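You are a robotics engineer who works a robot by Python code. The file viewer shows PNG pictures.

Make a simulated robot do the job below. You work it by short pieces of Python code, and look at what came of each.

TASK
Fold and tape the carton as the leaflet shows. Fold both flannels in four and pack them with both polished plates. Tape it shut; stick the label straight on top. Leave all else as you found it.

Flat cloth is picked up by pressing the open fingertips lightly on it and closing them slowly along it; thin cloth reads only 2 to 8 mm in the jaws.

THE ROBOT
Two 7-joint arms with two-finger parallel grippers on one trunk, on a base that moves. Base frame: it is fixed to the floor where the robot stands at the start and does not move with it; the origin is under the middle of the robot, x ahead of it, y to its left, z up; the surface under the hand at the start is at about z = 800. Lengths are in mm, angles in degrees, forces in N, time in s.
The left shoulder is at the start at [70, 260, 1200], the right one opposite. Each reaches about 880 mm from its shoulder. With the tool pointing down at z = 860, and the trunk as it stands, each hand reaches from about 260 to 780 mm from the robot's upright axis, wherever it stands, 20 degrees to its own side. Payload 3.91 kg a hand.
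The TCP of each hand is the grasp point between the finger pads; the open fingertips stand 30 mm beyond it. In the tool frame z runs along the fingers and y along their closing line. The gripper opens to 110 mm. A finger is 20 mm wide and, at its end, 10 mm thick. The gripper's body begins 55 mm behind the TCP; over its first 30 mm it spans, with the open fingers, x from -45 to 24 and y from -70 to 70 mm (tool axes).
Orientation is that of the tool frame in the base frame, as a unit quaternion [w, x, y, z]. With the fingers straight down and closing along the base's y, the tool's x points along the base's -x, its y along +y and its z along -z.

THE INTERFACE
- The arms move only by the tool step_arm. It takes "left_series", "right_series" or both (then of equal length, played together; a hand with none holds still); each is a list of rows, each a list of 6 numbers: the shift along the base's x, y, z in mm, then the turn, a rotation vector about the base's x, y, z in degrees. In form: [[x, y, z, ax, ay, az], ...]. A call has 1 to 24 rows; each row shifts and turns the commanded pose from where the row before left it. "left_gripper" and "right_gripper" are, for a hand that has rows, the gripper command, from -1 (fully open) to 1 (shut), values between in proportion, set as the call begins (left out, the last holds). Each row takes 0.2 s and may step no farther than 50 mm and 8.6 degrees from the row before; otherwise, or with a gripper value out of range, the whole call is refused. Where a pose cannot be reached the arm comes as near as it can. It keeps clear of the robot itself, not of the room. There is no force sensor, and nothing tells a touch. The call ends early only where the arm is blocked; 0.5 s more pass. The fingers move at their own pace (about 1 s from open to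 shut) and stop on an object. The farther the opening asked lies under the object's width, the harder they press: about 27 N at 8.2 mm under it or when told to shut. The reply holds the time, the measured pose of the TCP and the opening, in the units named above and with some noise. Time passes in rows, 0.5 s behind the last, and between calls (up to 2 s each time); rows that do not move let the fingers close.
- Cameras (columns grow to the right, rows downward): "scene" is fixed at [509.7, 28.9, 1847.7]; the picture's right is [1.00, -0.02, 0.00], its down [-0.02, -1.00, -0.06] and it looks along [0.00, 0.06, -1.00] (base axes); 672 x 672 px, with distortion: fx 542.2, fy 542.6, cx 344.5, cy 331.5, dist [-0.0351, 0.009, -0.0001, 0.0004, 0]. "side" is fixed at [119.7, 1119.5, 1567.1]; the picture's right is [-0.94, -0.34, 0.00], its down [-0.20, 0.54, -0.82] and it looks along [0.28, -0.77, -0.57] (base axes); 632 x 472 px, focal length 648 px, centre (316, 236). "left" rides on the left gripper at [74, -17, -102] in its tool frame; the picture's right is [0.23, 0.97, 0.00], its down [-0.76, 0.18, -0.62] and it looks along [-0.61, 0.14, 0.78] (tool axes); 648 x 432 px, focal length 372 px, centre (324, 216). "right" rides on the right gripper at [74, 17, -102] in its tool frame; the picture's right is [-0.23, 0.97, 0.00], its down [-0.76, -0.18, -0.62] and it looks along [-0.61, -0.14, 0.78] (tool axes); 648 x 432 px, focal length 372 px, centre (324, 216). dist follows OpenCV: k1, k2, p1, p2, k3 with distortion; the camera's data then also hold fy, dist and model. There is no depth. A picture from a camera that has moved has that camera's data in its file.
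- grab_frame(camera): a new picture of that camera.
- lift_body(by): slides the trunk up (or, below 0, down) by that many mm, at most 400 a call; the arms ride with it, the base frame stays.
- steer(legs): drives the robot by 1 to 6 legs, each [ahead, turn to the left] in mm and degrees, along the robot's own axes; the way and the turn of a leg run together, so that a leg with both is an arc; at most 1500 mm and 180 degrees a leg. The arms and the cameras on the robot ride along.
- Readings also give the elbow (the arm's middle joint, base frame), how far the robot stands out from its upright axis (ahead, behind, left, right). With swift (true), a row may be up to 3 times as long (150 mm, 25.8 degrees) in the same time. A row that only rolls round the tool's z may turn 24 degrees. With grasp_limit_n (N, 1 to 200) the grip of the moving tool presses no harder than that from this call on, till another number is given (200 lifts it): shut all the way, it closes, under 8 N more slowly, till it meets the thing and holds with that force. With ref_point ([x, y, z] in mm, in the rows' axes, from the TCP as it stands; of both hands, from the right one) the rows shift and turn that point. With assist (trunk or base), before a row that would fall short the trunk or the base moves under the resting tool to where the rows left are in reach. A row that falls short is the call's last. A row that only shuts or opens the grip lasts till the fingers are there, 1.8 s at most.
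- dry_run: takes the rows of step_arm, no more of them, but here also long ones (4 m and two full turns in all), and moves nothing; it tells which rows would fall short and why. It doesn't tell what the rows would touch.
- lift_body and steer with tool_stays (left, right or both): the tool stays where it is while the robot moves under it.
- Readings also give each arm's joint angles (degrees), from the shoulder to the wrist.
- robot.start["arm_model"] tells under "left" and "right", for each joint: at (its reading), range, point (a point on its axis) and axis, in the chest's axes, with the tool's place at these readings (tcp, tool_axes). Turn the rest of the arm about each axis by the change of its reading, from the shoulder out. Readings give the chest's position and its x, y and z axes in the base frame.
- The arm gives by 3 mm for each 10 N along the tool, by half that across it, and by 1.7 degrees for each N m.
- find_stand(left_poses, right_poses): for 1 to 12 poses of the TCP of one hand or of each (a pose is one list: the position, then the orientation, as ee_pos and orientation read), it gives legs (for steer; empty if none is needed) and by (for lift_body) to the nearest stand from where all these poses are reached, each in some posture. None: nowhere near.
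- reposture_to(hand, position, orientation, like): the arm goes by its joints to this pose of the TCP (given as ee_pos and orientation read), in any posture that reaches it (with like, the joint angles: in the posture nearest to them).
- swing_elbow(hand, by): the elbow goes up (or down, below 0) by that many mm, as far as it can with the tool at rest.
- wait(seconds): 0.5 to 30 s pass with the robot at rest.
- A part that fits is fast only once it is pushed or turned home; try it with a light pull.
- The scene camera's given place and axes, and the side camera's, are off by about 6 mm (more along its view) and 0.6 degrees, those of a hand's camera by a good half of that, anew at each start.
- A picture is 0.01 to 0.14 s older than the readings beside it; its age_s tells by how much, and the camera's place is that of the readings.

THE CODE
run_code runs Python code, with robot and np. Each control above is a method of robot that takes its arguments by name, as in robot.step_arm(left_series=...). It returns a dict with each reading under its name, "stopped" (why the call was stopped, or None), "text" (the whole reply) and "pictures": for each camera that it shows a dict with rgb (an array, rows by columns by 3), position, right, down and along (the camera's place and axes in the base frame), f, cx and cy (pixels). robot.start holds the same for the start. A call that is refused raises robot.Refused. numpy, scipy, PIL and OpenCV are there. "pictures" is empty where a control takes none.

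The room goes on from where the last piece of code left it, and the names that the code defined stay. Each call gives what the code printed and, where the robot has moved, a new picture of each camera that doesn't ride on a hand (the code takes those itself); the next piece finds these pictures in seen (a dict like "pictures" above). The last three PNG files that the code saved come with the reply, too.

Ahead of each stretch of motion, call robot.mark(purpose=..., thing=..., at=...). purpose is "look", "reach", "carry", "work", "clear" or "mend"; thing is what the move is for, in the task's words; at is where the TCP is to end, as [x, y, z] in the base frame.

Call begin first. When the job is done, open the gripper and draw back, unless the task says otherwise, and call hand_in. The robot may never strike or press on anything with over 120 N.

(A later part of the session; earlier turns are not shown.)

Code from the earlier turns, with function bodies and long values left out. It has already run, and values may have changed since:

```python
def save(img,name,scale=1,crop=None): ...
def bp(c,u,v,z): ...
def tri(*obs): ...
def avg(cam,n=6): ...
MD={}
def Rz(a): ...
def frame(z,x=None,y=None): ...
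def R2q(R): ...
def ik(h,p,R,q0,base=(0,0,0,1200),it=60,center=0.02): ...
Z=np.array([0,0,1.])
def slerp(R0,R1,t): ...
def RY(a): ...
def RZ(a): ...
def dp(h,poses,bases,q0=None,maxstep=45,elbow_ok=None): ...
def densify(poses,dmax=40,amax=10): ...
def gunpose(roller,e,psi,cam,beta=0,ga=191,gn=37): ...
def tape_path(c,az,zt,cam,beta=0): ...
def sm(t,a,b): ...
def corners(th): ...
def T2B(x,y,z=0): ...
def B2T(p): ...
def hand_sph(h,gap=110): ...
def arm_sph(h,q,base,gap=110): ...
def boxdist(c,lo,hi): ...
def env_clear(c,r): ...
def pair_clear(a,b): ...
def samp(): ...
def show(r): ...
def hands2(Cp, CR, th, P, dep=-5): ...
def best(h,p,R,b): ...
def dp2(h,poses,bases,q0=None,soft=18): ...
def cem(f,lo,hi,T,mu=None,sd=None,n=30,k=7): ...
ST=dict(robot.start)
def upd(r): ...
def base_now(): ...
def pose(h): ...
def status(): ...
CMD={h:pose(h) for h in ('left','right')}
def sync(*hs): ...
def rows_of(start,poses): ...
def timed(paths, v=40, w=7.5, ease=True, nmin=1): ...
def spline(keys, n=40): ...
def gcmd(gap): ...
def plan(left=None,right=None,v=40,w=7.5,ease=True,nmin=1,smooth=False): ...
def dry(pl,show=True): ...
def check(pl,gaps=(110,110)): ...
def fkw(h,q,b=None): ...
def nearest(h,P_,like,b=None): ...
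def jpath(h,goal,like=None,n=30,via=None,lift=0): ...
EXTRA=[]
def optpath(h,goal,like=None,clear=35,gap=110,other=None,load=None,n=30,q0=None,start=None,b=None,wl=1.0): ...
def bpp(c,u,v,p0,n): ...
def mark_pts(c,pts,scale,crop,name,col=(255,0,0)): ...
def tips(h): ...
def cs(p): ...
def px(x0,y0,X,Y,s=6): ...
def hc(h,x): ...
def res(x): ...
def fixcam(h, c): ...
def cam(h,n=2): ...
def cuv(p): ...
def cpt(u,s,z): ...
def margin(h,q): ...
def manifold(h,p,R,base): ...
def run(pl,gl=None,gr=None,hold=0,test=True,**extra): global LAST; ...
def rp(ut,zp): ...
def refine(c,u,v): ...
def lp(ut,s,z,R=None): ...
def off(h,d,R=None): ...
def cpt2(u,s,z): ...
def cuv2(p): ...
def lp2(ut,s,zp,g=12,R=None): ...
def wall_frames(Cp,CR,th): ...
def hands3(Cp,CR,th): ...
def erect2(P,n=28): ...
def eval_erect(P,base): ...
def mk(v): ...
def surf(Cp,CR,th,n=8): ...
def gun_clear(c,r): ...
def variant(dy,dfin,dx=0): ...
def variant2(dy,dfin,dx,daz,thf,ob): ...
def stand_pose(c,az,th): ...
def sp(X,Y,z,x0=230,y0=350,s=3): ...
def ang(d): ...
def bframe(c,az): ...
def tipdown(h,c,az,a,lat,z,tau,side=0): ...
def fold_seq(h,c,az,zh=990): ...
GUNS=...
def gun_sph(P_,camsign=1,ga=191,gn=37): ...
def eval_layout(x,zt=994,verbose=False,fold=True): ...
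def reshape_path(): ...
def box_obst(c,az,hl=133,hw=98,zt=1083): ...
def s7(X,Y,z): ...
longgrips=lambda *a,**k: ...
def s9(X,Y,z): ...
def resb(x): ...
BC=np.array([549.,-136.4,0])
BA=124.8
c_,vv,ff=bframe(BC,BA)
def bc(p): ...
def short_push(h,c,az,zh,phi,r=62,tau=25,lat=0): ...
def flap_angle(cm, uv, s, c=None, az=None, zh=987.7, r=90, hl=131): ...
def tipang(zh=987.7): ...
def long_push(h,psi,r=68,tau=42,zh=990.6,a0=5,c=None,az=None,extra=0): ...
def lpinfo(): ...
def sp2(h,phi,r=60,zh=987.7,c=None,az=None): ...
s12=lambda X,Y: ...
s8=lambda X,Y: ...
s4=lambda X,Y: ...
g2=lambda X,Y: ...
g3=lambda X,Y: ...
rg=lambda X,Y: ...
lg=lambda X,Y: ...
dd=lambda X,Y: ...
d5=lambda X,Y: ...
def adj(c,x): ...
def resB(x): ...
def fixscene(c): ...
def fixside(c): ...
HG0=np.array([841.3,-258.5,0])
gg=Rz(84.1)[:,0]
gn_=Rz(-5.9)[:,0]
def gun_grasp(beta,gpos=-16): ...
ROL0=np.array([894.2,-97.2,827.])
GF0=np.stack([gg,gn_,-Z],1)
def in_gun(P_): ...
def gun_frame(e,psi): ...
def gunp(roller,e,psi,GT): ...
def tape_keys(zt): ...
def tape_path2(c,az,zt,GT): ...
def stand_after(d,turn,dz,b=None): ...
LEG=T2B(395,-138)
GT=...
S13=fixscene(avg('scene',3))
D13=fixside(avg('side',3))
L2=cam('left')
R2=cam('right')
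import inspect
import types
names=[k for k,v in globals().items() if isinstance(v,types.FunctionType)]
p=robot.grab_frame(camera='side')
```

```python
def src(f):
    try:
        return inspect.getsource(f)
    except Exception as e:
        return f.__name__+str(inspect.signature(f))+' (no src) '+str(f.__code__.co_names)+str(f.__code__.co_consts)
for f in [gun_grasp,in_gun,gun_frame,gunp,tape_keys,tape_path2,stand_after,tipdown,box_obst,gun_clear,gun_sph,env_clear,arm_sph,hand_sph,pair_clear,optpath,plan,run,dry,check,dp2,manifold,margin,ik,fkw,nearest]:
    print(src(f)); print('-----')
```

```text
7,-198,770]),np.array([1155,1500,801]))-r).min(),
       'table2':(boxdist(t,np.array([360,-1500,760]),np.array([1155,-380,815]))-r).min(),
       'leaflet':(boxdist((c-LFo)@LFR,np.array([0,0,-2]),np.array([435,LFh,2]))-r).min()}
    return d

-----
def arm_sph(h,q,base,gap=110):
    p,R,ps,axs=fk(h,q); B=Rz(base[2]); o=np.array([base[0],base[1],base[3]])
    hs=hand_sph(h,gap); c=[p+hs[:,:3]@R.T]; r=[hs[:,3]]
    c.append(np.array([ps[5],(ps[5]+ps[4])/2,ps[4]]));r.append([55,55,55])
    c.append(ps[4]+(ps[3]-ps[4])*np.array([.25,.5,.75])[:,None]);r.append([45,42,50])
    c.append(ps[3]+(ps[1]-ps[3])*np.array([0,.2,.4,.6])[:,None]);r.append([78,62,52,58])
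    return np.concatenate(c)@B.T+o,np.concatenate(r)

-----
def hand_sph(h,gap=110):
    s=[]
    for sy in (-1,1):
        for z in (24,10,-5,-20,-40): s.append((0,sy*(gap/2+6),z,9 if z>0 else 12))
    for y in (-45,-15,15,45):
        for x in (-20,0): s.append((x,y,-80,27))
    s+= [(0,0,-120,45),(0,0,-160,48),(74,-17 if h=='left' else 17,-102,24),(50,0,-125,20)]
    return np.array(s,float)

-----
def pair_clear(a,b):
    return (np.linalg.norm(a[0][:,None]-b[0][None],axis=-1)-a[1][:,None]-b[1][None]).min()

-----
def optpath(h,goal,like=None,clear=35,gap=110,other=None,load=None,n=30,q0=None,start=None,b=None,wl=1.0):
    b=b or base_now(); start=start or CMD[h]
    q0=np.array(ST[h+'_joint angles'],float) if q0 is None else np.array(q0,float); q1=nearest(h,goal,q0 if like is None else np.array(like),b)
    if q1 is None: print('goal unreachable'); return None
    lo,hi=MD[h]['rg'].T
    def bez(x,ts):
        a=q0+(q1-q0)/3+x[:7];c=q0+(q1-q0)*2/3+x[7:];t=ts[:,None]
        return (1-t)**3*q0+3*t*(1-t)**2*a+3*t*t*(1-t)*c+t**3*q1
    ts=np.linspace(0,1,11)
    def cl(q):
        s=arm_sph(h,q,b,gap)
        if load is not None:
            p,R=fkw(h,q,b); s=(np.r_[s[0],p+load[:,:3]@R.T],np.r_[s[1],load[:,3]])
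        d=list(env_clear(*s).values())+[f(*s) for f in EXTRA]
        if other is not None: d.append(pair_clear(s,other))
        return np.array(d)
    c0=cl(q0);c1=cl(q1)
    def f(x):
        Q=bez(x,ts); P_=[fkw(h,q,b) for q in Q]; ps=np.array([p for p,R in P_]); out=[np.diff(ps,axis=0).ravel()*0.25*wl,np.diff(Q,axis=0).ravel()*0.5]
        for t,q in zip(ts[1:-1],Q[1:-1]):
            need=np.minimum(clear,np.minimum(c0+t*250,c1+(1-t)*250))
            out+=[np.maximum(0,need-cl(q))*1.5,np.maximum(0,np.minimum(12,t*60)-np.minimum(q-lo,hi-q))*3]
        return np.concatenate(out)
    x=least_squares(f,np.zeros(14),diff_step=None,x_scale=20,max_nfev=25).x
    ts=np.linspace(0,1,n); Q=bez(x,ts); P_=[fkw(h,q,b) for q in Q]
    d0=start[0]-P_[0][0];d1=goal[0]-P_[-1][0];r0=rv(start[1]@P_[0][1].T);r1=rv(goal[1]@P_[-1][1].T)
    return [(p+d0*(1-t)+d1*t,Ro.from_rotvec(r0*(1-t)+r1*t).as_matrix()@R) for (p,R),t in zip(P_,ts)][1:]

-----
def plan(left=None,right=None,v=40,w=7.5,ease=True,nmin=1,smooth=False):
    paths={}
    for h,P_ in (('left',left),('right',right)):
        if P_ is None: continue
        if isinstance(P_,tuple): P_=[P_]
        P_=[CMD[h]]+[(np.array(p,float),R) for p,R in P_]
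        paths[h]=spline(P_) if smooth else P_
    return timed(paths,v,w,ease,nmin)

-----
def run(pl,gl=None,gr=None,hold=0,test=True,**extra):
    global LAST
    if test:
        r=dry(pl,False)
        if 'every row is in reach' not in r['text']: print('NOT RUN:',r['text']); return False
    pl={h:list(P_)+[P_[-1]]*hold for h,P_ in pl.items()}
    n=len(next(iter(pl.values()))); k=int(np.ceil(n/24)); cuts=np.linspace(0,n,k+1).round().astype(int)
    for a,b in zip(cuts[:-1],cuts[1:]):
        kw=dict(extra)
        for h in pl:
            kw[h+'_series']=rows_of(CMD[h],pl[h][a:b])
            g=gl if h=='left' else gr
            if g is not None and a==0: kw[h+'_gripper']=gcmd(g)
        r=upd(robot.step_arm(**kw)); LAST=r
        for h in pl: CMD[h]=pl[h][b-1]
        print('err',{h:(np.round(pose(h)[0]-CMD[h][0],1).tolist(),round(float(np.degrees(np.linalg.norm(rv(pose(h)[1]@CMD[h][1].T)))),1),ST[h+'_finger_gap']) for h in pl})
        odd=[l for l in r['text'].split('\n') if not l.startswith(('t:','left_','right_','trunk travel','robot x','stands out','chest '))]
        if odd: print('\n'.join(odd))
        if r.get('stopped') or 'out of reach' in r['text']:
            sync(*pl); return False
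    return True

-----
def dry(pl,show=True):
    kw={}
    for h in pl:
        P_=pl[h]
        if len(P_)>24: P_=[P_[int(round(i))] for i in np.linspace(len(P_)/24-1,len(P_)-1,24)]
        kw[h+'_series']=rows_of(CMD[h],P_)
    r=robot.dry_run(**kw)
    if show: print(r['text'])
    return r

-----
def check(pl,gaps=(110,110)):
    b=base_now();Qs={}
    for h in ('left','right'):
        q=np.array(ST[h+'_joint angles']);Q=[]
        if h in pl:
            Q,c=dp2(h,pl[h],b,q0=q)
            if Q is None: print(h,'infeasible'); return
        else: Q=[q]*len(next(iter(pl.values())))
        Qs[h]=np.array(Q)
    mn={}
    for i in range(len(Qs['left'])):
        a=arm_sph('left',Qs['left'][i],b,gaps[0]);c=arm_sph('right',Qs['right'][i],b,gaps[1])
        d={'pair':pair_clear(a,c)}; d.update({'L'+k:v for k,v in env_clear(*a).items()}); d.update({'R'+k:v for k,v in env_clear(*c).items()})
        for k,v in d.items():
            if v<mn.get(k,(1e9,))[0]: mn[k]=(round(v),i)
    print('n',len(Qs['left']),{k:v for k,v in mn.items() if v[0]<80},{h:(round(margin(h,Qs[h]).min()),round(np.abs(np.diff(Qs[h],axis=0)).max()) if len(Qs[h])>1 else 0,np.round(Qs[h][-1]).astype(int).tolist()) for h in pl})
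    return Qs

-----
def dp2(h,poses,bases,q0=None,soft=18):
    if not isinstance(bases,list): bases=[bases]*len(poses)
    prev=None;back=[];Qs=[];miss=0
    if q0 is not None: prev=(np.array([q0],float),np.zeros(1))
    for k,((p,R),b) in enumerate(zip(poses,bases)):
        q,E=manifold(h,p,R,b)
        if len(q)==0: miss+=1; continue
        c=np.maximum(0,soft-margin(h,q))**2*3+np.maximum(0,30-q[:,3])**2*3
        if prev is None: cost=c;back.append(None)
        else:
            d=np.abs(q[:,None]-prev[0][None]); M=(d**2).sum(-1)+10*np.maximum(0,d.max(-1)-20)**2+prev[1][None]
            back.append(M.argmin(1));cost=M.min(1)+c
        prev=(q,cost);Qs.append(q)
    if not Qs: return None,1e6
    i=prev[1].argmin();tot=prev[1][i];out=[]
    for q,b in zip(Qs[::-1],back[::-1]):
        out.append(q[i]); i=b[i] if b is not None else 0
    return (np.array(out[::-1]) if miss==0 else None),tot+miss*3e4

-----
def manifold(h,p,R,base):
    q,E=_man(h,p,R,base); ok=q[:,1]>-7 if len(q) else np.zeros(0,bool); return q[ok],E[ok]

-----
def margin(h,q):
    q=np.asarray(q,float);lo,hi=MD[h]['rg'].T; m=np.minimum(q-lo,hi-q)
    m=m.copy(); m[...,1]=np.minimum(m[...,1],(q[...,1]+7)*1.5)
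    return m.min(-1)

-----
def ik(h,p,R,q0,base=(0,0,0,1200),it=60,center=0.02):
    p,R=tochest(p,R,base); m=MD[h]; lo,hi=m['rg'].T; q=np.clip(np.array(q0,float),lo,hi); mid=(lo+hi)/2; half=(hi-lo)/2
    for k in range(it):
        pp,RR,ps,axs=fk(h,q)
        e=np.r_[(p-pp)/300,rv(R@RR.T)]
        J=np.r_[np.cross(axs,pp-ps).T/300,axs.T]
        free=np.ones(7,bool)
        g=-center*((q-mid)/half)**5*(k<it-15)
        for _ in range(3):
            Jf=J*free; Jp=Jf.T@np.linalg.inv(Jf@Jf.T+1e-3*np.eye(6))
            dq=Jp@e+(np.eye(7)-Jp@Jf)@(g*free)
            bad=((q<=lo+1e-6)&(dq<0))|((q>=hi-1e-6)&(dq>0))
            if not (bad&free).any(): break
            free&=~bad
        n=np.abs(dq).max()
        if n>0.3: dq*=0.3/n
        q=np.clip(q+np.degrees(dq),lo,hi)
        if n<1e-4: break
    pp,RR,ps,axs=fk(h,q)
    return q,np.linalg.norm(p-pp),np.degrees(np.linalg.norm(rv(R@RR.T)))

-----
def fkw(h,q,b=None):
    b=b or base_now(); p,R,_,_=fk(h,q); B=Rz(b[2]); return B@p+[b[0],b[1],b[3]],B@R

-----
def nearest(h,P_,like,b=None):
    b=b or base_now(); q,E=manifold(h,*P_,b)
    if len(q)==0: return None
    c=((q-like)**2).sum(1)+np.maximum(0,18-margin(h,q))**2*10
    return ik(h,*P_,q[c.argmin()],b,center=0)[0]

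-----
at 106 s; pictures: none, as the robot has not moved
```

```python
s=fixscene(avg('scene',6))
save(s,'a.png',5,(460,400,620,620))
c=cam('right',3); save(c,'b.png',1.5)
c=cam('left',3); save(c,'c.png',1.5)
print(GT, GUNS, GF0)
```

```text
(array([-189.4,  -36. ,   -9.2]), array([[ 0.9,  0. ,  0.5],
       [ 0. ,  1. ,  0. ],
       [-0.5,  0. ,  0.9]])) [[   0.    0.    0.   14.]
 [   0.    0.   20.   14.]
 [   0.    0.  -20.   14.]
 [  -8.  -30.    0.   12.]
 [-102.  -61.    0.   58.]
 [ -50.  -30.   28.   25.]
 [-191.  -37.    0.   22.]
 [-240.  -37.    0.   22.]
 [-280.  -37.    0.   22.]] [[ 0.1  1.  -0. ]
 [ 1.  -0.1 -0. ]
 [ 0.   0.  -1. ]]
at 106 s; pictures: a.png, b.png, c.png
```

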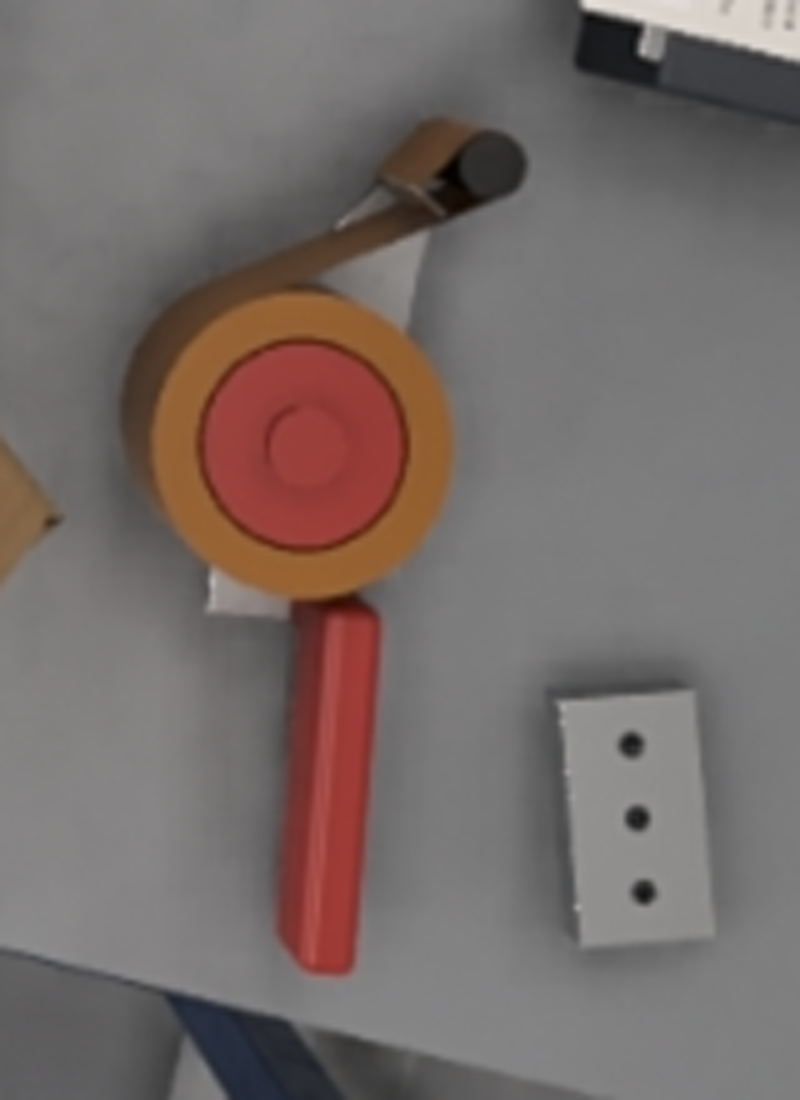

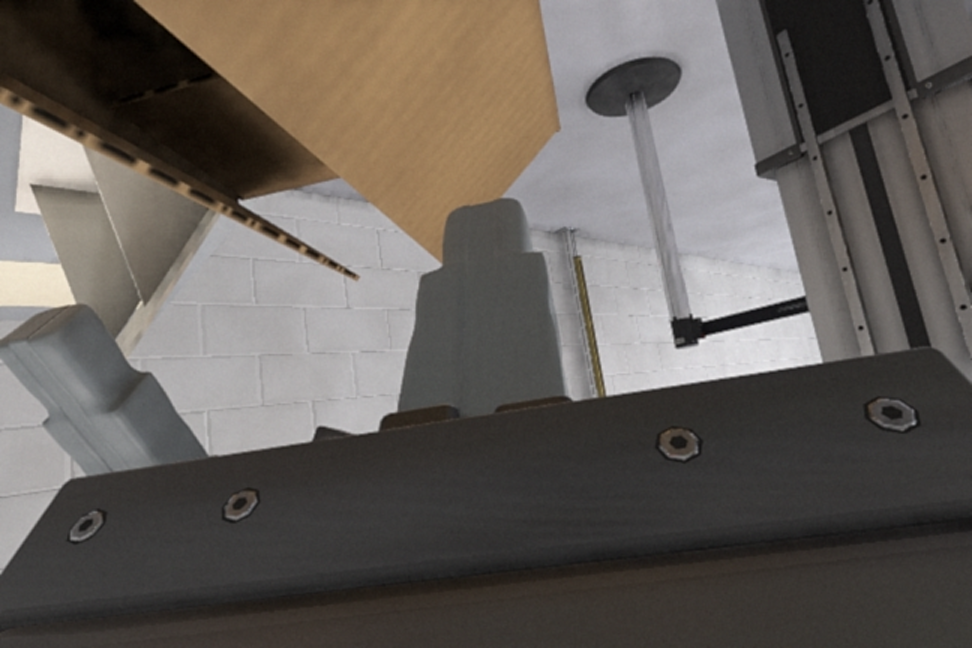

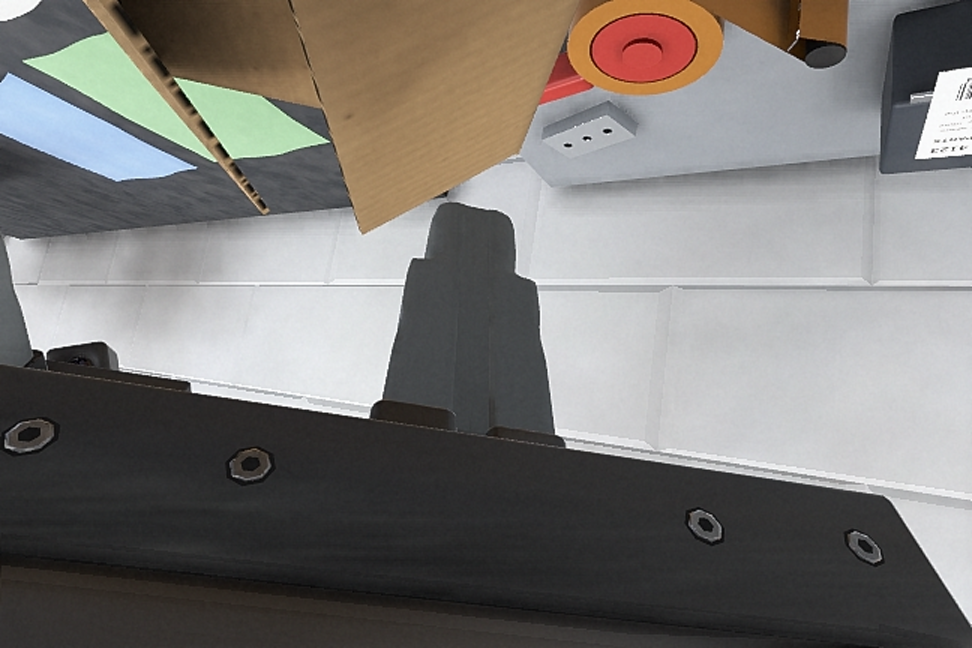

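```python
GG=gun_grasp(0); GT=in_gun(GG); print(GG,GT)
EXTRA[:]=[box_obst(BC,BA,zt=1058)]
b0=base_now()
print('LEG',LEG)
pre=(GG[0]+Z*70,GG[1])
for d,t,dz in [(60,25,-50),(60,30,-50),(70,25,-50),(70,30,-80),(80,30,-80),(70,20,-100),(80,20,-150),(90,15,-150),(90,10,-200),(60,30,-150),(60,35,-100),(50,35,-100),(40,35,-150),(0,35,-200),(0,45,-200)]:
    b=stand_after(d,t,dz)
    leg=np.linalg.norm(np.array(b[:2])-np.array(LEG[:2]))
    q,E=manifold('right',*GG,b)
    if len(q)==0: print(d,t,dz,'leg',round(leg),'none'); continue
    m=margin('right',q); cl=np.array([min(EXTRA[0](*arm_sph('right',x,b,50)),1000) for x in q])
    sc=np.minimum(m,25)+np.minimum(cl,50)*0.4
    i=sc.argmax()
    ql=nearest('left',CMD['left'],np.array(ST['left_joint angles']),b)
    print(d,t,dz,'leg',round(leg),len(q),q[i].round().astype(int).tolist(),'m',round(m[i]),'cl',round(cl[i]),'| left',None if ql is None else (ql.round().astype(int).tolist(),round(margin('left',ql))))
print(MD['right']['rg'])
```

```text
(array([ 839.7, -274.4,  835. ]), array([[ 0.1,  1. ,  0. ],
       [ 1. , -0.1,  0. ],
       [ 0. ,  0. , -1. ]])) (array([-181.9,  -36. ,   -8. ]), array([[1., 0., 0.],
       [0., 1., 0.],
       [0., 0., 1.]]))
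LEG [ 346.6 -234.3    0. ]
60 25 -50 leg 328 5 [49, 17, 11, 18, -7, -69, 100] m 16 cl 24 | left ([76, -6, -87, 93, -53, -28, 100], 2)
60 30 -50 leg 331 35 [66, 27, -137, 21, -37, 38, -128] m 10 cl 51 | left None
70 25 -50 leg 322 21 [47, 20, 6, 21, -27, -69, 120] m 19 cl 21 | left ([78, -6, -90, 95, -51, -28, 104], 2)
70 30 -80 leg 324 103 [69, 35, -114, 33, -54, 18, -144] m 28 cl 79 | left None
80 30 -80 leg 318 152 [68, 38, -109, 39, -56, 13, -144] m 28 cl 88 | left None
70 20 -100 leg 319 30 [53, 17, -1, 21, -38, -72, 132] m 19 cl -1 | left ([86, -1, -89, 103, -55, -26, 116], 9)
80 20 -150 leg 313 102 [79, 23, -122, 35, -59, 22, -140] m 25 cl 64 | left ([93, -1, -86, 106, -59, -22, 124], 9)
90 15 -150 leg 303 64 [79, 12, -130, 26, -58, 30, -140] m 17 cl 48 | left ([94, 4, -87, 114, -61, -25, 131], 17)
90 10 -200 leg 300 52 [86, 5, -145, 31, -50, 42, -128] m 2 cl 39 | left ([102, 10, -86, 119, -64, -20, 141], 20)
60 30 -150 leg 331 159 [80, 40, -120, 47, -57, 18, -137] m 27 cl 83 | left None
60 35 -100 leg 333 155 [69, 46, -107, 42, -57, 13, -144] m 27 cl 88 | left None
50 35 -100 leg 339 135 [70, 43, -112, 37, -56, 17, -144] m 28 cl 80 | left None
40 35 -150 leg 345 159 [79, 46, -118, 45, -58, 18, -140] m 26 cl 80 | left None
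0 35 -200 leg 371 65 [81, 36, -126, 24, -63, 33, -148] m 21 cl 25 | left None
0 45 -200 leg 371 141 [85, 60, -120, 48, -62, 20, -143] m 22 cl 61 | left None
[[ -66.  170.]
 [ -23.  147.]
 [-147.  147.]
 [   2.  144.]
 [ -84.   84.]
 [-115.  115.]
 [-172.  172.]]
at 106 s; pictures: none, as the robot has not moved
```

```python
for d,t,dz in [(80,25,0),(85,30,0),(90,30,0),(90,35,0),(80,35,0),(100,40,0),(80,40,0),(80,25,-30),(80,28,-50),(85,22,-50)]:
    b=stand_after(d,t,dz)
    leg=np.linalg.norm(np.array(b[:2])-np.array(LEG[:2]))
    q,E=manifold('right',*GG,b)
    if len(q)==0: print(d,t,dz,'leg',round(leg),'none'); continue
    m=margin('right',q); cl=np.array([min(EXTRA[0](*arm_sph('right',x,b,50)),1000) for x in q])
    sc=np.minimum(m,25)+np.minimum(cl,50)*0.4
    out=[]
    for sel in (q[:,6]>0,q[:,6]<0):
        if sel.any():
            i=np.where(sel)[0][sc[sel].argmax()]; out.append((q[i].round().astype(int).tolist(),'m',round(m[i]),'cl',round(cl[i])))
    print(d,t,dz,'leg',round(leg),len(q),out,'Xt',B2T(np.array([[b[0],b[1],0]]))[0].round())
r=robot.find_stand(right_poses=[list(GG[0])+list(R2q(GG[1]))]); print(r['text'] if isinstance(r,dict) else r)
print(ST.keys()); print({k:ST[k] for k in ST if 'stand' in k or 'trunk' in k or 'robot' in k})
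```

```text
80 25 0 leg 315 none
85 30 0 leg 315 24 [([39, 23, 11, 22, -24, -64, 116], 'm', 20, 'cl', 43), ([59, 25, -142, 18, -28, 39, -120], 'm', 5, 'cl', 53)] Xt [125.  25.   0.]
90 30 0 leg 312 35 [([39, 25, 8, 22, -31, -62, 124], 'm', 20, 'cl', 45), ([59, 26, -134, 18, -34, 35, -128], 'm', 13, 'cl', 56)] Xt [130.  27.   0.]
90 35 0 leg 316 64 [([35, 32, 5, 24, -45, -57, 140], 'm', 22, 'cl', 47), ([57, 37, -115, 27, -43, 22, -140], 'm', 25, 'cl', 77)] Xt [128.  30.   0.]
80 35 0 leg 321 43 [([35, 30, 12, 24, -36, -62, 128], 'm', 22, 'cl', 42), ([58, 34, -126, 23, -36, 30, -132], 'm', 21, 'cl', 65)] Xt [119.  26.   0.]
100 40 0 leg 314 143 [([47, 20, 80, 28, 60, -38, 4], 'm', 24, 'cl', 50), ([55, 24, 115, 29, 59, -8, -20], 'm', 25, 'cl', 80)] Xt [135.  38.   0.]
80 40 0 leg 324 74 [([30, 36, 9, 25, -48, -55, 142], 'm', 23, 'cl', 47), ([54, 43, -106, 28, -44, 20, -144], 'm', 26, 'cl', 80)] Xt [117.  29.   0.]
80 25 -30 leg 315 19 [([47, 20, 3, 17, -26, -64, 120], 'm', 15, 'cl', 41)] Xt [122.  20.   0.]
80 28 -50 leg 317 62 [([48, 28, -10, 19, -52, -56, 148], 'm', 17, 'cl', 39), ([66, 28, -122, 25, -48, 26, -140], 'm', 23, 'cl', 68)] Xt [121.  22.   0.]
85 22 -50 leg 310 26 [([49, 19, -1, 20, -33, -66, 128], 'm', 18, 'cl', 27)] Xt [128.  20.   0.]
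legs: [[0.0, 26.6], [335.4, 0.0], [0.0, -26.6]]
by: -100.0
dict_keys(['stopped', 'text', 't', 'left_ee_pos', 'left_orientation', 'left_finger_gap', 'left_joint angles', 'left_elbow', 'right_ee_pos', 'right_orientation', 'right_finger_gap', 'right_joint angles', 'right_elbow', 'trunk travel left (down, up)', 'robot x, y, heading', 'stands out', 'chest position', 'chest axes', 'pictures', 'arm_model', "left joints allow a turn about the tool's z of", "right joints allow a turn about the tool's z of", 'right hand out of reach, approached as far as the arm can'])
{'trunk travel left (down, up)': [-937.0, 3.0], 'robot x, y, heading': [44.1, -18.6, -7.5], 'stands out': [630.0, 280.0, 440.0, 480.0]}
at 106 s; pictures: scene, side
```

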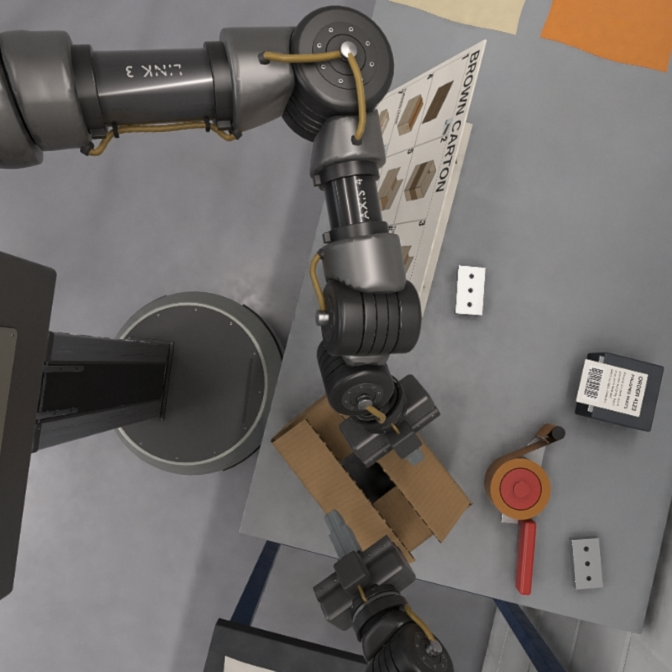

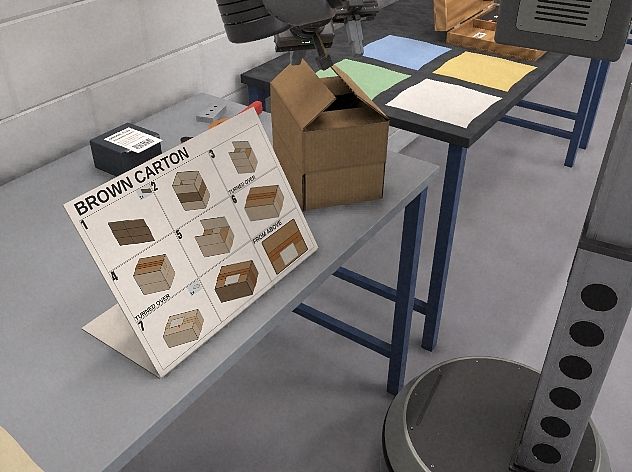

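```python
b0=base_now(); b1=stand_after(82,35,0)
def ride(P_,ba,bb):
    # pose at stand ba that becomes P_ at stand bb
    Ra,Rb=Rz(ba[2]),Rz(bb[2]); oa=np.array([ba[0],ba[1],ba[3]]); ob=np.array([bb[0],bb[1],bb[3]])
    return (Ra@Rb.T@(P_[0]-ob)+oa,Ra@Rb.T@P_[1])
pre1=(GG[0]+Z*130,GG[1]); pre0=ride(pre1,b0,b1); print(pre0)
Q,c=dp2('right',densify([pre1,GG],20),b1,q0=[45,30,12,50,-25,-62,120]); print(Q.round())
qg=Q[0]
LA=tipdown('left',BC,BA,95,0,1135,25)
RA=off('right',[-25,-90,70])
pl=plan(left=[off('left',[0,0,35]),LA],right=[off('right',[0,-15,40]),RA],smooth=True)
Qs=check(pl,(60,50)); dry(pl)
qa=Qs['right'][-1]; ql=Qs['left'][-1]
for t in np.linspace(0,1,11):
    q=qa+(qg-qa)*t; s=arm_sph('right',q,b0,50); print(round(t,1),fkw('right',q,b0)[0].round(),round(EXTRA[0](*s)),{k:round(v) for k,v in env_clear(*s).items()})
for t in np.linspace(0,1,8):
    b=stand_after(82*t,35*t,0); s=arm_sph('right',qg,b,50); l=arm_sph('left',ql,b,60)
    print(round(EXTRA[0](*s)),round(gun_clear(*s)),round(EXTRA[0](*l)),round(env_clear(*l)['leaflet']))
```

```text
(array([ 476. , -650.4,  965. ]), array([[ 0.7,  0.8,  0. ],
       [ 0.8, -0.7,  0. ],
       [ 0. ,  0. , -1. ]]))
[[  29.   18.   38.   67.  -26. -102.  108.]
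 [  28.   18.   37.   64.  -25.  -98.  108.]
 [  28.   19.   35.   61.  -24.  -94.  108.]
 [  27.   20.   34.   57.  -23.  -91.  108.]
 [  27.   21.   32.   53.  -22.  -86.  108.]
 [  28.   22.   30.   48.  -21.  -82.  108.]
 [  29.   22.   28.   42.  -19.  -78.  107.]
 [  31.   23.   26.   36.  -15.  -72.  104.]]
n 6 {'pair': (54, 0)} {'left': (19, 11, [99, 14, -107, 125, -60, -22, 149]), 'right': (22, 3, [97, 39, -111, 96, -60, 44, 20])}
every row is in reach
0.0 [ 478. -280. 1175.] 91 {'table': 348, 'table2': 387, 'leaflet': 369}
0.1 [ 553. -227. 1189.] 98 {'table': 355, 'table2': 423, 'leaflet': 311}
0.2 [ 627. -193. 1226.] 132 {'table': 389, 'table2': 462, 'leaflet': 297}
0.3 [ 696. -191. 1275.] 182 {'table': 439, 'table2': 470, 'leaflet': 317}
0.4 [ 754. -230. 1317.] 218 {'table': 463, 'table2': 436, 'leaflet': 388}
0.5 [ 792. -308. 1334.] 236 {'table': 447, 'table2': 401, 'leaflet': 467}
0.6 [ 801. -410. 1314.] 246 {'table': 413, 'table2': 367, 'leaflet': 506}
0.7 [ 773. -514. 1252.] 236 {'table': 379, 'table2': 332, 'leaflet': 547}
0.8 [ 705. -599. 1160.] 231 {'table': 347, 'table2': 298, 'leaflet': 569}
0.9 [ 602. -646. 1057.] 236 {'table': 317, 'table2': 200, 'leaflet': 570}
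1.0 [ 476. -650.  965.] 250 {'table': 289, 'table2': 117, 'leaflet': 574}
250 385 73 167
201 324 73 131
152 266 74 101
104 195 80 83
58 130 95 86
18 85 116 97
-6 75 144 111
-8 69 177 129
at 106 s; pictures: scene, side
```

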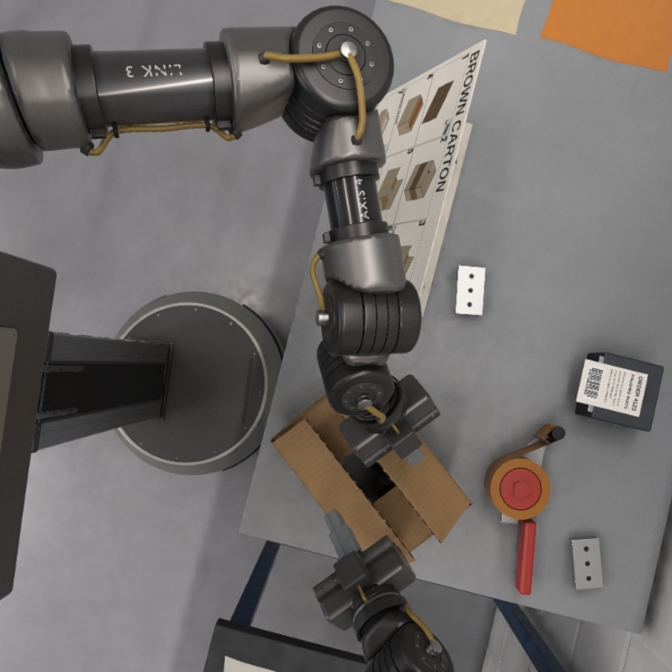

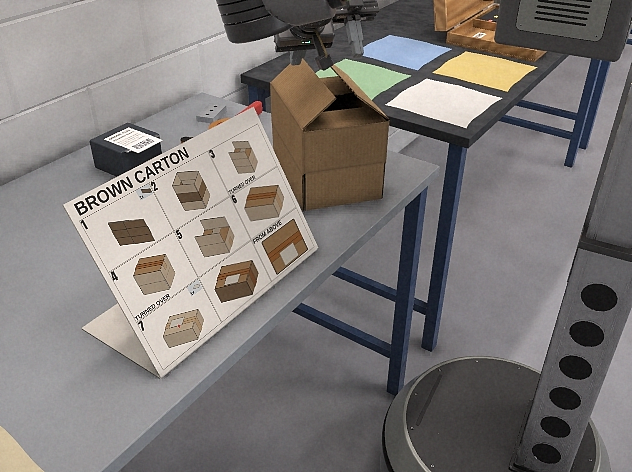

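```python
def tent_obst(c,az,ztop=1056):
    R=Rz(az); c=np.r_[c[:2],0]
    S=np.array([[92,993],[26,ztop]],float)
    def f(p,r):
        l=(p-c)@R; d0=boxdist(l,np.array([-133,-93,800]),np.array([133,93,993]))
        w=np.c_[np.abs(l[:,1]),l[:,2]]; e=S[1]-S[0]; t=np.clip((w-S[0])@e/(e@e),0,1); d=np.linalg.norm(w-S[0]-t[:,None]*e,axis=1)
        d1=np.hypot(d,np.maximum(np.abs(l[:,0])-131,0))
        return (np.minimum(d0,d1)-r).min()
    return f
EXTRA[:]=[tent_obst(BC,BA)]
for dz in (0,30,60,100,130,200):
    P_=(GG[0]+Z*dz,GG[1]); q,E=manifold('right',*P_,b1); sel=(q[:,6]>60); q=q[sel]
    out=[]
    for j7 in (100,120,140,160,170):
        i=np.abs(q[:,6]-j7).argmin(); out.append((q[i].round().astype(int).tolist(),round(EXTRA[0](*arm_sph('right',q[i],b1,50)))))
    print(dz,out[1:])
pre1=(GG[0]+Z*110,GG[1]); pre0=ride(pre1,b0,b1)
qg=nearest('right',pre0,np.array([35,35,0,60,-50,-80,145.]),b0); print(qg.round())
P_=optpath('right',pre0,like=qg,gap=50,clear=40)
print(np.array([p for p,R in P_[::3]]).round())
pl=plan(right=P_,v=45,w=8.3); print(len(pl['right'])); dry(pl); Qs=check(pl,(60,50))
```

```text
0 [([32, 27, 19, 30, -30, -68, 120], 32), ([38, 32, 3, 19, -42, -55, 136], 62), ([38, 32, 3, 19, -42, -55, 136], 62), ([38, 32, 3, 19, -42, -55, 136], 62)]
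30 [([29, 25, 26, 43, -32, -78, 120], 22), ([32, 31, 14, 34, -49, -68, 140], 45), ([42, 37, -16, 21, -59, -44, 160], 87), ([45, 37, -26, 18, -60, -37, 164], 94)]
60 [([28, 23, 32, 51, -35, -86, 120], 17), ([30, 28, 25, 43, -53, -78, 140], 35), ([36, 36, 3, 34, -65, -61, 160], 71), ([40, 39, -14, 31, -68, -48, 170], 92)]
100 [([29, 20, 38, 59, -39, -95, 120], 10), ([31, 25, 36, 52, -59, -91, 140], 26), ([34, 32, 23, 43, -74, -79, 160], 55), ([36, 36, 9, 39, -78, -68, 169], 77)]
130 [([30, 19, 42, 64, -42, -102, 120], 8), ([34, 22, 44, 56, -65, -101, 140], 22), ([36, 28, 38, 46, -82, -94, 160], 47), ([37, 28, 36, 45, -83, -92, 162], 50)]
200 [([35, 15, 47, 75, -40, -115, 114], 12), ([35, 15, 47, 75, -40, -115, 114], 12), ([35, 15, 47, 75, -40, -115, 114], 12), ([35, 15, 47, 75, -40, -115, 114], 12)]
[ 33.  25.  37.  51. -66. -93. 146.]
[[ 501. -209. 1105.]
 [ 501. -267. 1094.]
 [ 505. -322. 1069.]
 [ 515. -372. 1039.]
 [ 528. -418. 1009.]
 [ 540. -465.  983.]
 [ 544. -514.  961.]
 [ 533. -566.  946.]
 [ 509. -613.  938.]
 [ 482. -645.  940.]]
32
every row is in reach
n 32 {'pair': (61, 0)} {'right': (12, 9, [31, 23, 39, 55, -59, -95, 137])}
at 106 s; pictures: scene, side
```

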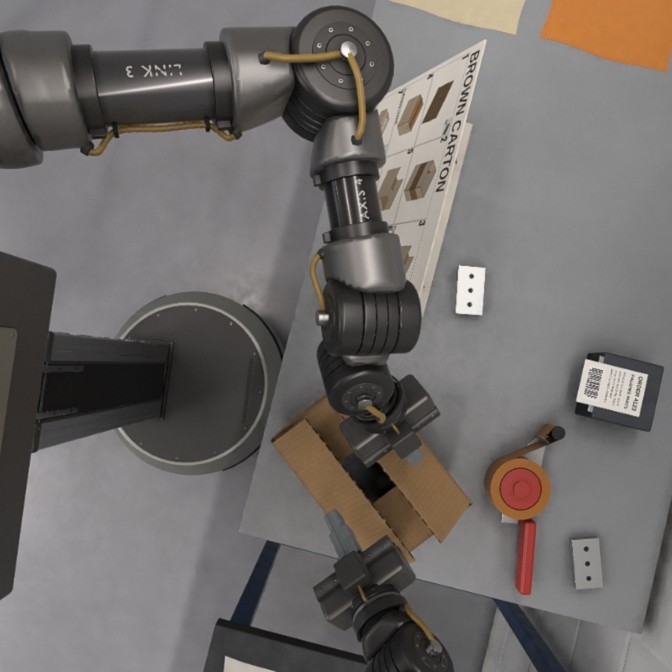

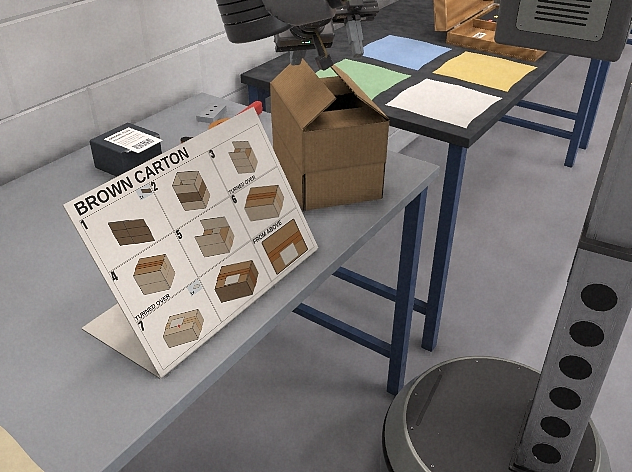

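```python
zt=992.5
HA=tipdown('left',BC,BA,95,0,zt-4,25); HB=tipdown('left',BC,BA,55,62,zt-4,10,35)
LA=tipdown('left',BC,BA,95,0,1125,25)
seq=densify([CMD['left'],LA,HA,(HA[0]+Z*30,HA[1]),(HB[0]+Z*30,HB[1]),HB],25,8)
Q,c=dp2('left',seq,b0,q0=ST['left_joint angles']); print(Q.round().astype(int), margin('left',Q).round())
TP=tape_path2(BC,BA,zt,GT); Qr,c=dp2('right',TP,b0); print(Qr.round().astype(int),margin('right',Qr).round())
qA=nearest('left',HA,Q[-8]); qB=Q[-1]
for P_,q in zip(TP,Qr):
    s=arm_sph('right',q,b0,20); g=gun_sph(P_,1,182,36); s=(np.r_[s[0],g[0]],np.r_[s[1],g[1]])
    print(bc(g[0][0]).round(),round(pair_clear(s,arm_sph('left',qA,b0,60))),round(pair_clear(s,arm_sph('left',qB,b0,0))),round(env_clear(*s)['leaflet']))
```

```text
[[  79   23  -99  105  -39  -32  107]
 [  82   22 -101  109  -45  -32  116]
 [  85   20 -101  113  -51  -32  124]
 [  88   19 -102  117  -57  -30  132]
 [  91   17 -101  120  -62  -28  140]
 [  90   15  -96  124  -71  -25  147]
 [  89   15 -101  122  -67  -28  145]
 [  87   15 -103  121  -64  -30  142]
 [  84   16 -104  119  -62  -32  138]
 [  79   16 -103  116  -62  -35  134]
 [  74   17 -100  113  -62  -38  128]
 [  72   17 -102  111  -58  -39  124]
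 [  76   17 -104  113  -57  -37  128]
 [  80   16 -108  115  -56  -35  132]
 [  80   19 -106  109  -52  -22  125]
 [  82   19 -107  101  -49   -9  120]
 [  82   19 -108   92  -48    5  116]
 [  82   17 -109   81  -48   19  112]
 [  83   13 -113   68  -48   35  108]
 [  81   12 -114   66  -47   35  107]
 [  80   11 -114   64  -47   35  105]] [39. 35. 31. 27. 22. 13. 17. 20. 22. 22. 22. 26. 27. 28. 32. 35. 36. 36. 29. 28. 27.]
[[  40   38  -58   62    2   30   84]
 [  38   39  -59   69    5   25   84]
 [  40   42  -61   76    6   20   84]
 [  42   45  -63   82    7   15   84]
 [  43   47  -66   91    9    8   76]
 [  45   49  -70   98   12    1   68]
 [  43   48  -72  107   15   -7   56]
 [  45   46  -80  114   22  -15   44]
 [  42   43  -81  119   26  -21   36]
 [  47   38  -94  123   39  -27   28]
 [  40   32  -91  126   42  -31   16]
 [  35   25  -92  127   49  -33   -4]
 [  25   17  -87  127   49  -32  -24]
 [  28   10  -99  124   64  -32  -40]
 [  23    6 -101  119   64  -28  -50]
 [  19    4 -101  113   63  -23  -60]
 [  17    3 -101  105   61  -18  -60]
 [  15    2 -102   96   60  -12  -60]
 [  13    1 -103   87   59   -7  -60]
 [  14    4 -100   94   57  -10  -53]
 [  14    7  -96  102   53  -12  -45]
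 [  15   10  -93  108   51  -16  -36]] [60. 62. 65. 62. 53. 46. 37. 30. 25. 21. 18. 17. 17. 20. 20. 16. 16. 14. 11. 17. 21. 26.]
[-175.   -8.  942.] 254 219 382
[-145.   -8.  942.] 225 190 356
[-145.   -8.  967.] 221 185 350
[-145.   -8.  992.] 220 183 345
[-138.   -8.  997.] 212 176 338
[-132.   -8. 1005.] 207 171 332
[-106.   -8. 1004.] 181 146 310
[ -80.   -8. 1005.] 141 117 286
[ -33.   -8. 1005.] 101 77 247
[  13.   -8. 1005.] 62 42 212
[  60.   -8. 1005.] 17 19 180
[  83.   -8. 1002.] -15 13 162
[ 107.   -8. 1002.] -50 17 146
[ 132.   -8. 1005.] -83 36 135
[137.  -8. 997.] -86 46 128
[145.  -8. 992.] -62 52 123
[143.  -8. 966.] -63 58 115
[143.  -8. 941.] -42 71 107
[145.  -8. 918.] -11 90 100
[140.  -8. 913.] -18 77 105
[141.  -8. 913.] -17 67 109
[145.  -8. 917.] -27 59 113
at 106 s; pictures: none, as the robot has not moved
```

```python
pre1=(GG[0]+Z*72,GG[1]); pre0=ride(pre1,b0,b1)
qg=nearest('right',pre0,np.array([32,30,20,42,-60,-75,148.]),b0)
PR=optpath('right',pre0,like=qg,gap=50,clear=45)
LA=tipdown('left',BC,BA,95,0,1128,25)
def stretch(P_,n,f0=0,f1=1):
    # resample a pose list (start included) to n poses, moving between fractions f0..f1
    out=[]
    for t in np.linspace(0,1,n+1)[1:]:
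        s=np.clip((t-f0)/(f1-f0),0,1); s=s*s*(3-2*s)*(len(P_)-1); i=min(int(s),len(P_)-2); f=s-i
        out.append((P_[i][0]+(P_[i+1][0]-P_[i][0])*f,slerp(P_[i][1],P_[i+1][1],f)))
    return out
PL=stretch(spline([CMD['left'],(CMD['left'][0]*0.7+LA[0]*0.3+Z*20,slerp(CMD['left'][1],LA[1],0.3)),LA]),len(PR),0.05,0.6)
pl=plan(left=PL,right=PR,v=45,w=8.3); Qs=check(pl,(60,50))
print([round(EXTRA[0](*arm_sph('right',q,b0,50))) for q in Qs['right']]); print([round(EXTRA[0](*arm_sph('left',q,b0,60))) for q in Qs['left']])
cl=min(EXTRA[0](*arm_sph('right',q,b0,50)) for q in Qs['right'][1:])
if cl>8:
    robot.mark(purpose='reach',thing='tape gun',at=[float(x) for x in GG[0]])
    print(run(pl,gl=60,gr=60)); status()
```

```text
n 32 {'pair': (58, 0), 'Rtable2': (57, 28)} {'left': (19, 8, [106, 11, -117, 125, -49, -22, 150]), 'right': (15, 7, [34, 33, 15, 39, -66, -71, 156])}
[30, 40, 46, 51, 53, 54, 57, 65, 73, 74, 75, 81, 91, 105, 120, 135, 150, 158, 169, 181, 183, 184, 188, 193, 201, 210, 221, 233, 247, 261, 276, 284]
[23, 24, 26, 30, 36, 43, 50, 56, 61, 66, 66, 67, 67, 68, 69, 69, 69, 69, 69, 69, 69, 69, 69, 69, 69, 69, 69, 69, 69, 69, 69, 69]
err {'left': ([-1.1, 0.9, 1.2], 0.3, 59.9), 'right': ([-1.0, -0.6, 0.2], 0.3, 60.4)}
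left joints allow a turn about the tool's z of: [320.0, -20.0]
right joints allow a turn about the tool's z of: [70.0, -300.0]
err {'left': ([-0.6, 1.0, 1.1], 0.2, 59.9), 'right': ([-1.3, 0.4, -0.2], 0.4, 60.4)}
left joints allow a turn about the tool's z of: [320.0, -20.0]
right joints allow a turn about the tool's z of: [220.0, -360.0]
True
left [ 486.9  -47.  1156.3] z [0.24, -0.35, -0.91] x [-0.52, 0.74, -0.43] gap 59.9 q [93, 16, -99, 125, -68, -24, 148]
right [ 474.7 -650.   906.8] z [-0.01, -0.0, -1.0] x [0.66, 0.76, -0.01] gap 60.4 q [40, 40, -13, 34, -72, -50, 173]
base [44.1, -19.0, -7.4, 1427.0] t 113.3
at 113 s; pictures: scene, side
```

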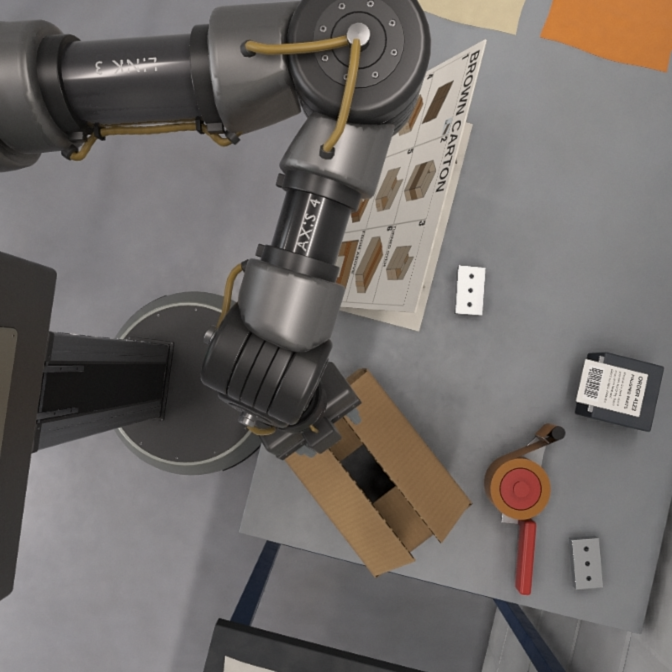

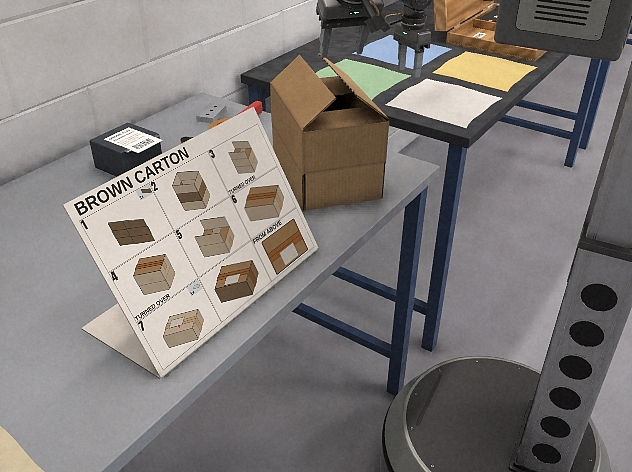

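```python
b0=base_now(); qr=np.array(ST['right_joint angles']); ql=np.array(ST['left_joint angles'])
for t in np.linspace(0,1,8):
    b=stand_after(82*t,35*t,0); s=arm_sph('right',qr,b,60); l=arm_sph('left',ql,b,60)
    print(round(EXTRA[0](*s)),round(gun_clear(*s)),round(EXTRA[0](*l)),round(env_clear(*l)['leaflet']),fkw('right',qr,b)[0].round())
cL1=cam('left',3); s1=fixscene(avg('scene',5))
def boxpts(c,az,zs,hl=131,hw=91.6):
    c,v,f=bframe(c,az); return [c+v*a*hl+f*b*hw+Z*z for z in zs for a in(-1,1) for b in (-1,1)]
th=np.radians(44)
tips_=[bframe(BC,BA)[0]+vv*a*131+ff*b*(90-90*np.cos(th))+Z*(990.6+90*np.sin(th)) for a in (-1,1) for b in (-1,1)]
mark_pts(cL1,boxpts(BC,BA,[990.6])+tips_,1.5,(0,0,648,432),'a.png')
mark_pts(s1,boxpts(BC,BA,[990.6])+tips_,4,(260,350,500,600),'b.png')
```

```text
283 358 70 164 [ 475. -650.  908.]
243 291 73 128 [ 540. -611.  908.]
214 230 71 97 [ 601. -567.  908.]
184 174 83 80 [ 659. -517.  908.]
163 99 108 83 [ 711. -463.  908.]
145 35 139 95 [ 759. -404.  908.]
119 17 172 110 [ 802. -341.  908.]
94 17 206 128 [ 838. -275.  908.]
at 113 s; pictures: a.png, b.png
```

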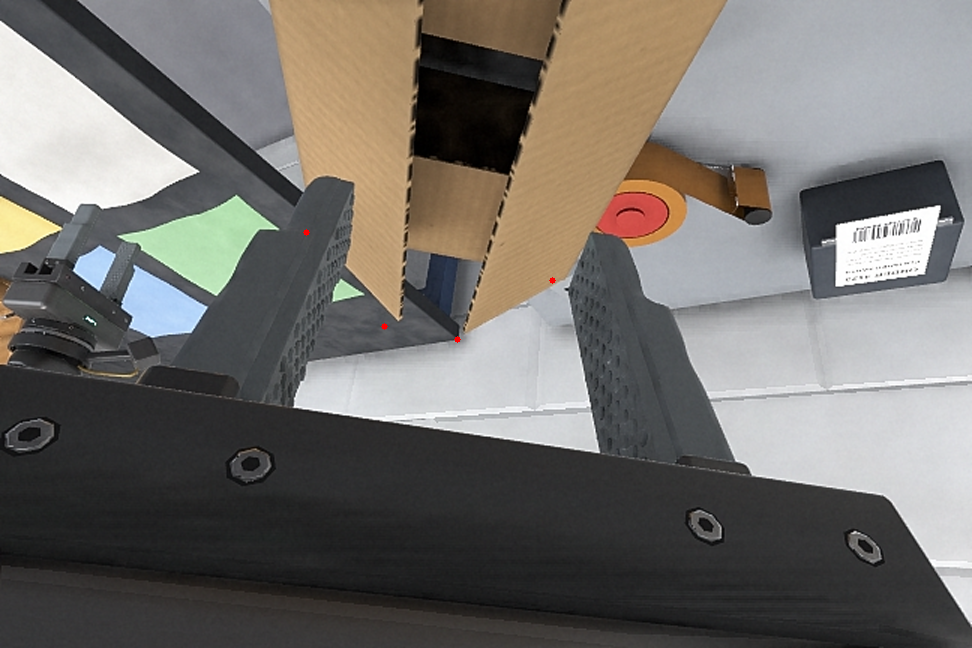

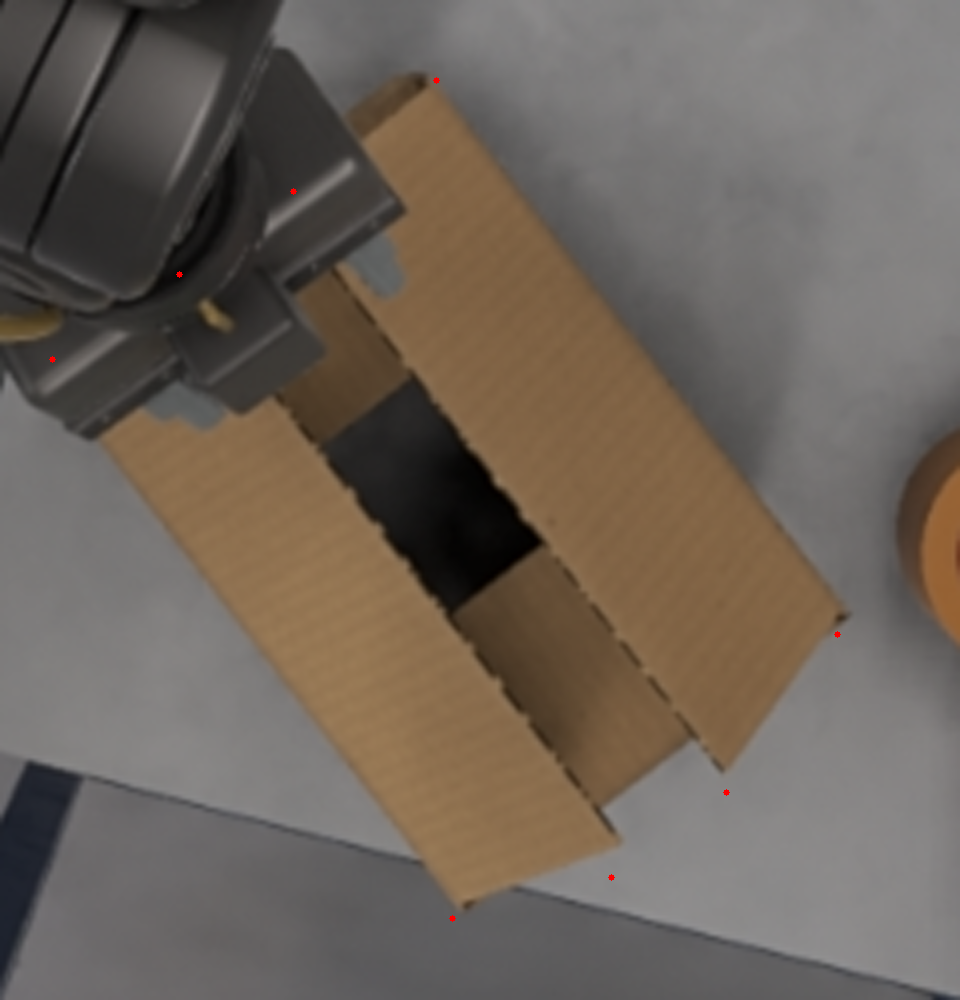

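```python
for nm,(X,Y),(U_,V_) in [('near tip',(620,842),(401,320)),('far tip',(724,770),(466,332))]:
    p,r=tri((s1,*px(260,350,X,Y,4)),(cL1,*px(0,0,U_,V_,1.5))); print(nm,bc(p).round(1),r)
for X,Y in [(428,76),(848,617),(462,908)]:
    print(bc(bp(s1,*px(260,350,X,Y,4),990)).round(1))
# flap top edges in left cam
for nm,pts in [('near',[(419,0),(413,150),(401,320)]),('far',[(565,0),(512,180),(466,332)])]:
    print(nm,[bc(bp(cL1,*px(0,0,X,Y,1.5),1053)).round(1).tolist() for X,Y in pts])
for nm,pts in [('near',[(277,397),(620,842)]),('far',[(334,266),(724,770)])]:
    print(nm,[bc(bp(s1,*px(260,350,X,Y,4),1053)).round(1).tolist() for X,Y in pts])
print('hinges L',[bc(bp(cL1,*px(0,0,X,Y,1.5),990)).round(1).tolist() for X,Y in [(271,0),(300,180),(722,0),(600,220)]])
print('short flap edges',[bc(bp(cL1,*px(0,0,X,Y,1.5),987)).round(1).tolist() for X,Y in [(420,33),(545,62),(412,156),(510,176),(408,248),(485,262)]])
print('scene short',[bc(bp(s1,*px(260,350,X,Y,4),987)).round(1).tolist() for X,Y in [(325,443),(412,378),(455,610),(543,545),(603,806),(695,738)]])
```

```text
near tip [-124.1  -15.6 1049.2] [0.5, 0.5]
far tip [-125.5   29.3 1048.9] [0.5, 0.5]
[134.3  90.  990. ]
[-128.2   98.7  990. ]
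[-130.1  -86.2  990. ]
near [[106.3, -25.4, 1053.0], [42.3, -21.4, 1053.0], [-116.0, -15.0, 1053.0]]
far [[118.1, 17.0, 1053.0], [37.5, 21.3, 1053.0], [-116.7, 28.7, 1053.0]]
near [[75.3, -22.4, 1053.0], [-122.8, -15.7, 1053.0]]
far [[101.0, 21.4, 1053.0], [-124.1, 29.1, 1053.0]]
hinges L [[45.0, -93.4, 990.0], [-74.4, -91.4, 990.0], [95.4, 88.6, 990.0], [-51.9, 97.0, 990.0]]
short flap edges [[44.9, -28.7, 987.0], [46.2, 29.9, 987.0], [-34.9, -25.2, 987.0], [-33.6, 33.1, 987.0], [-131.2, -19.6, 987.0], [-129.7, 38.0, 987.0]]
scene short [[43.1, -25.5, 987.0], [43.6, 16.5, 987.0], [-38.0, -22.3, 987.0], [-37.8, 19.8, 987.0], [-131.7, -20.1, 987.0], [-131.6, 23.8, 987.0]]
at 113 s; pictures: none, as the robot has not moved
```

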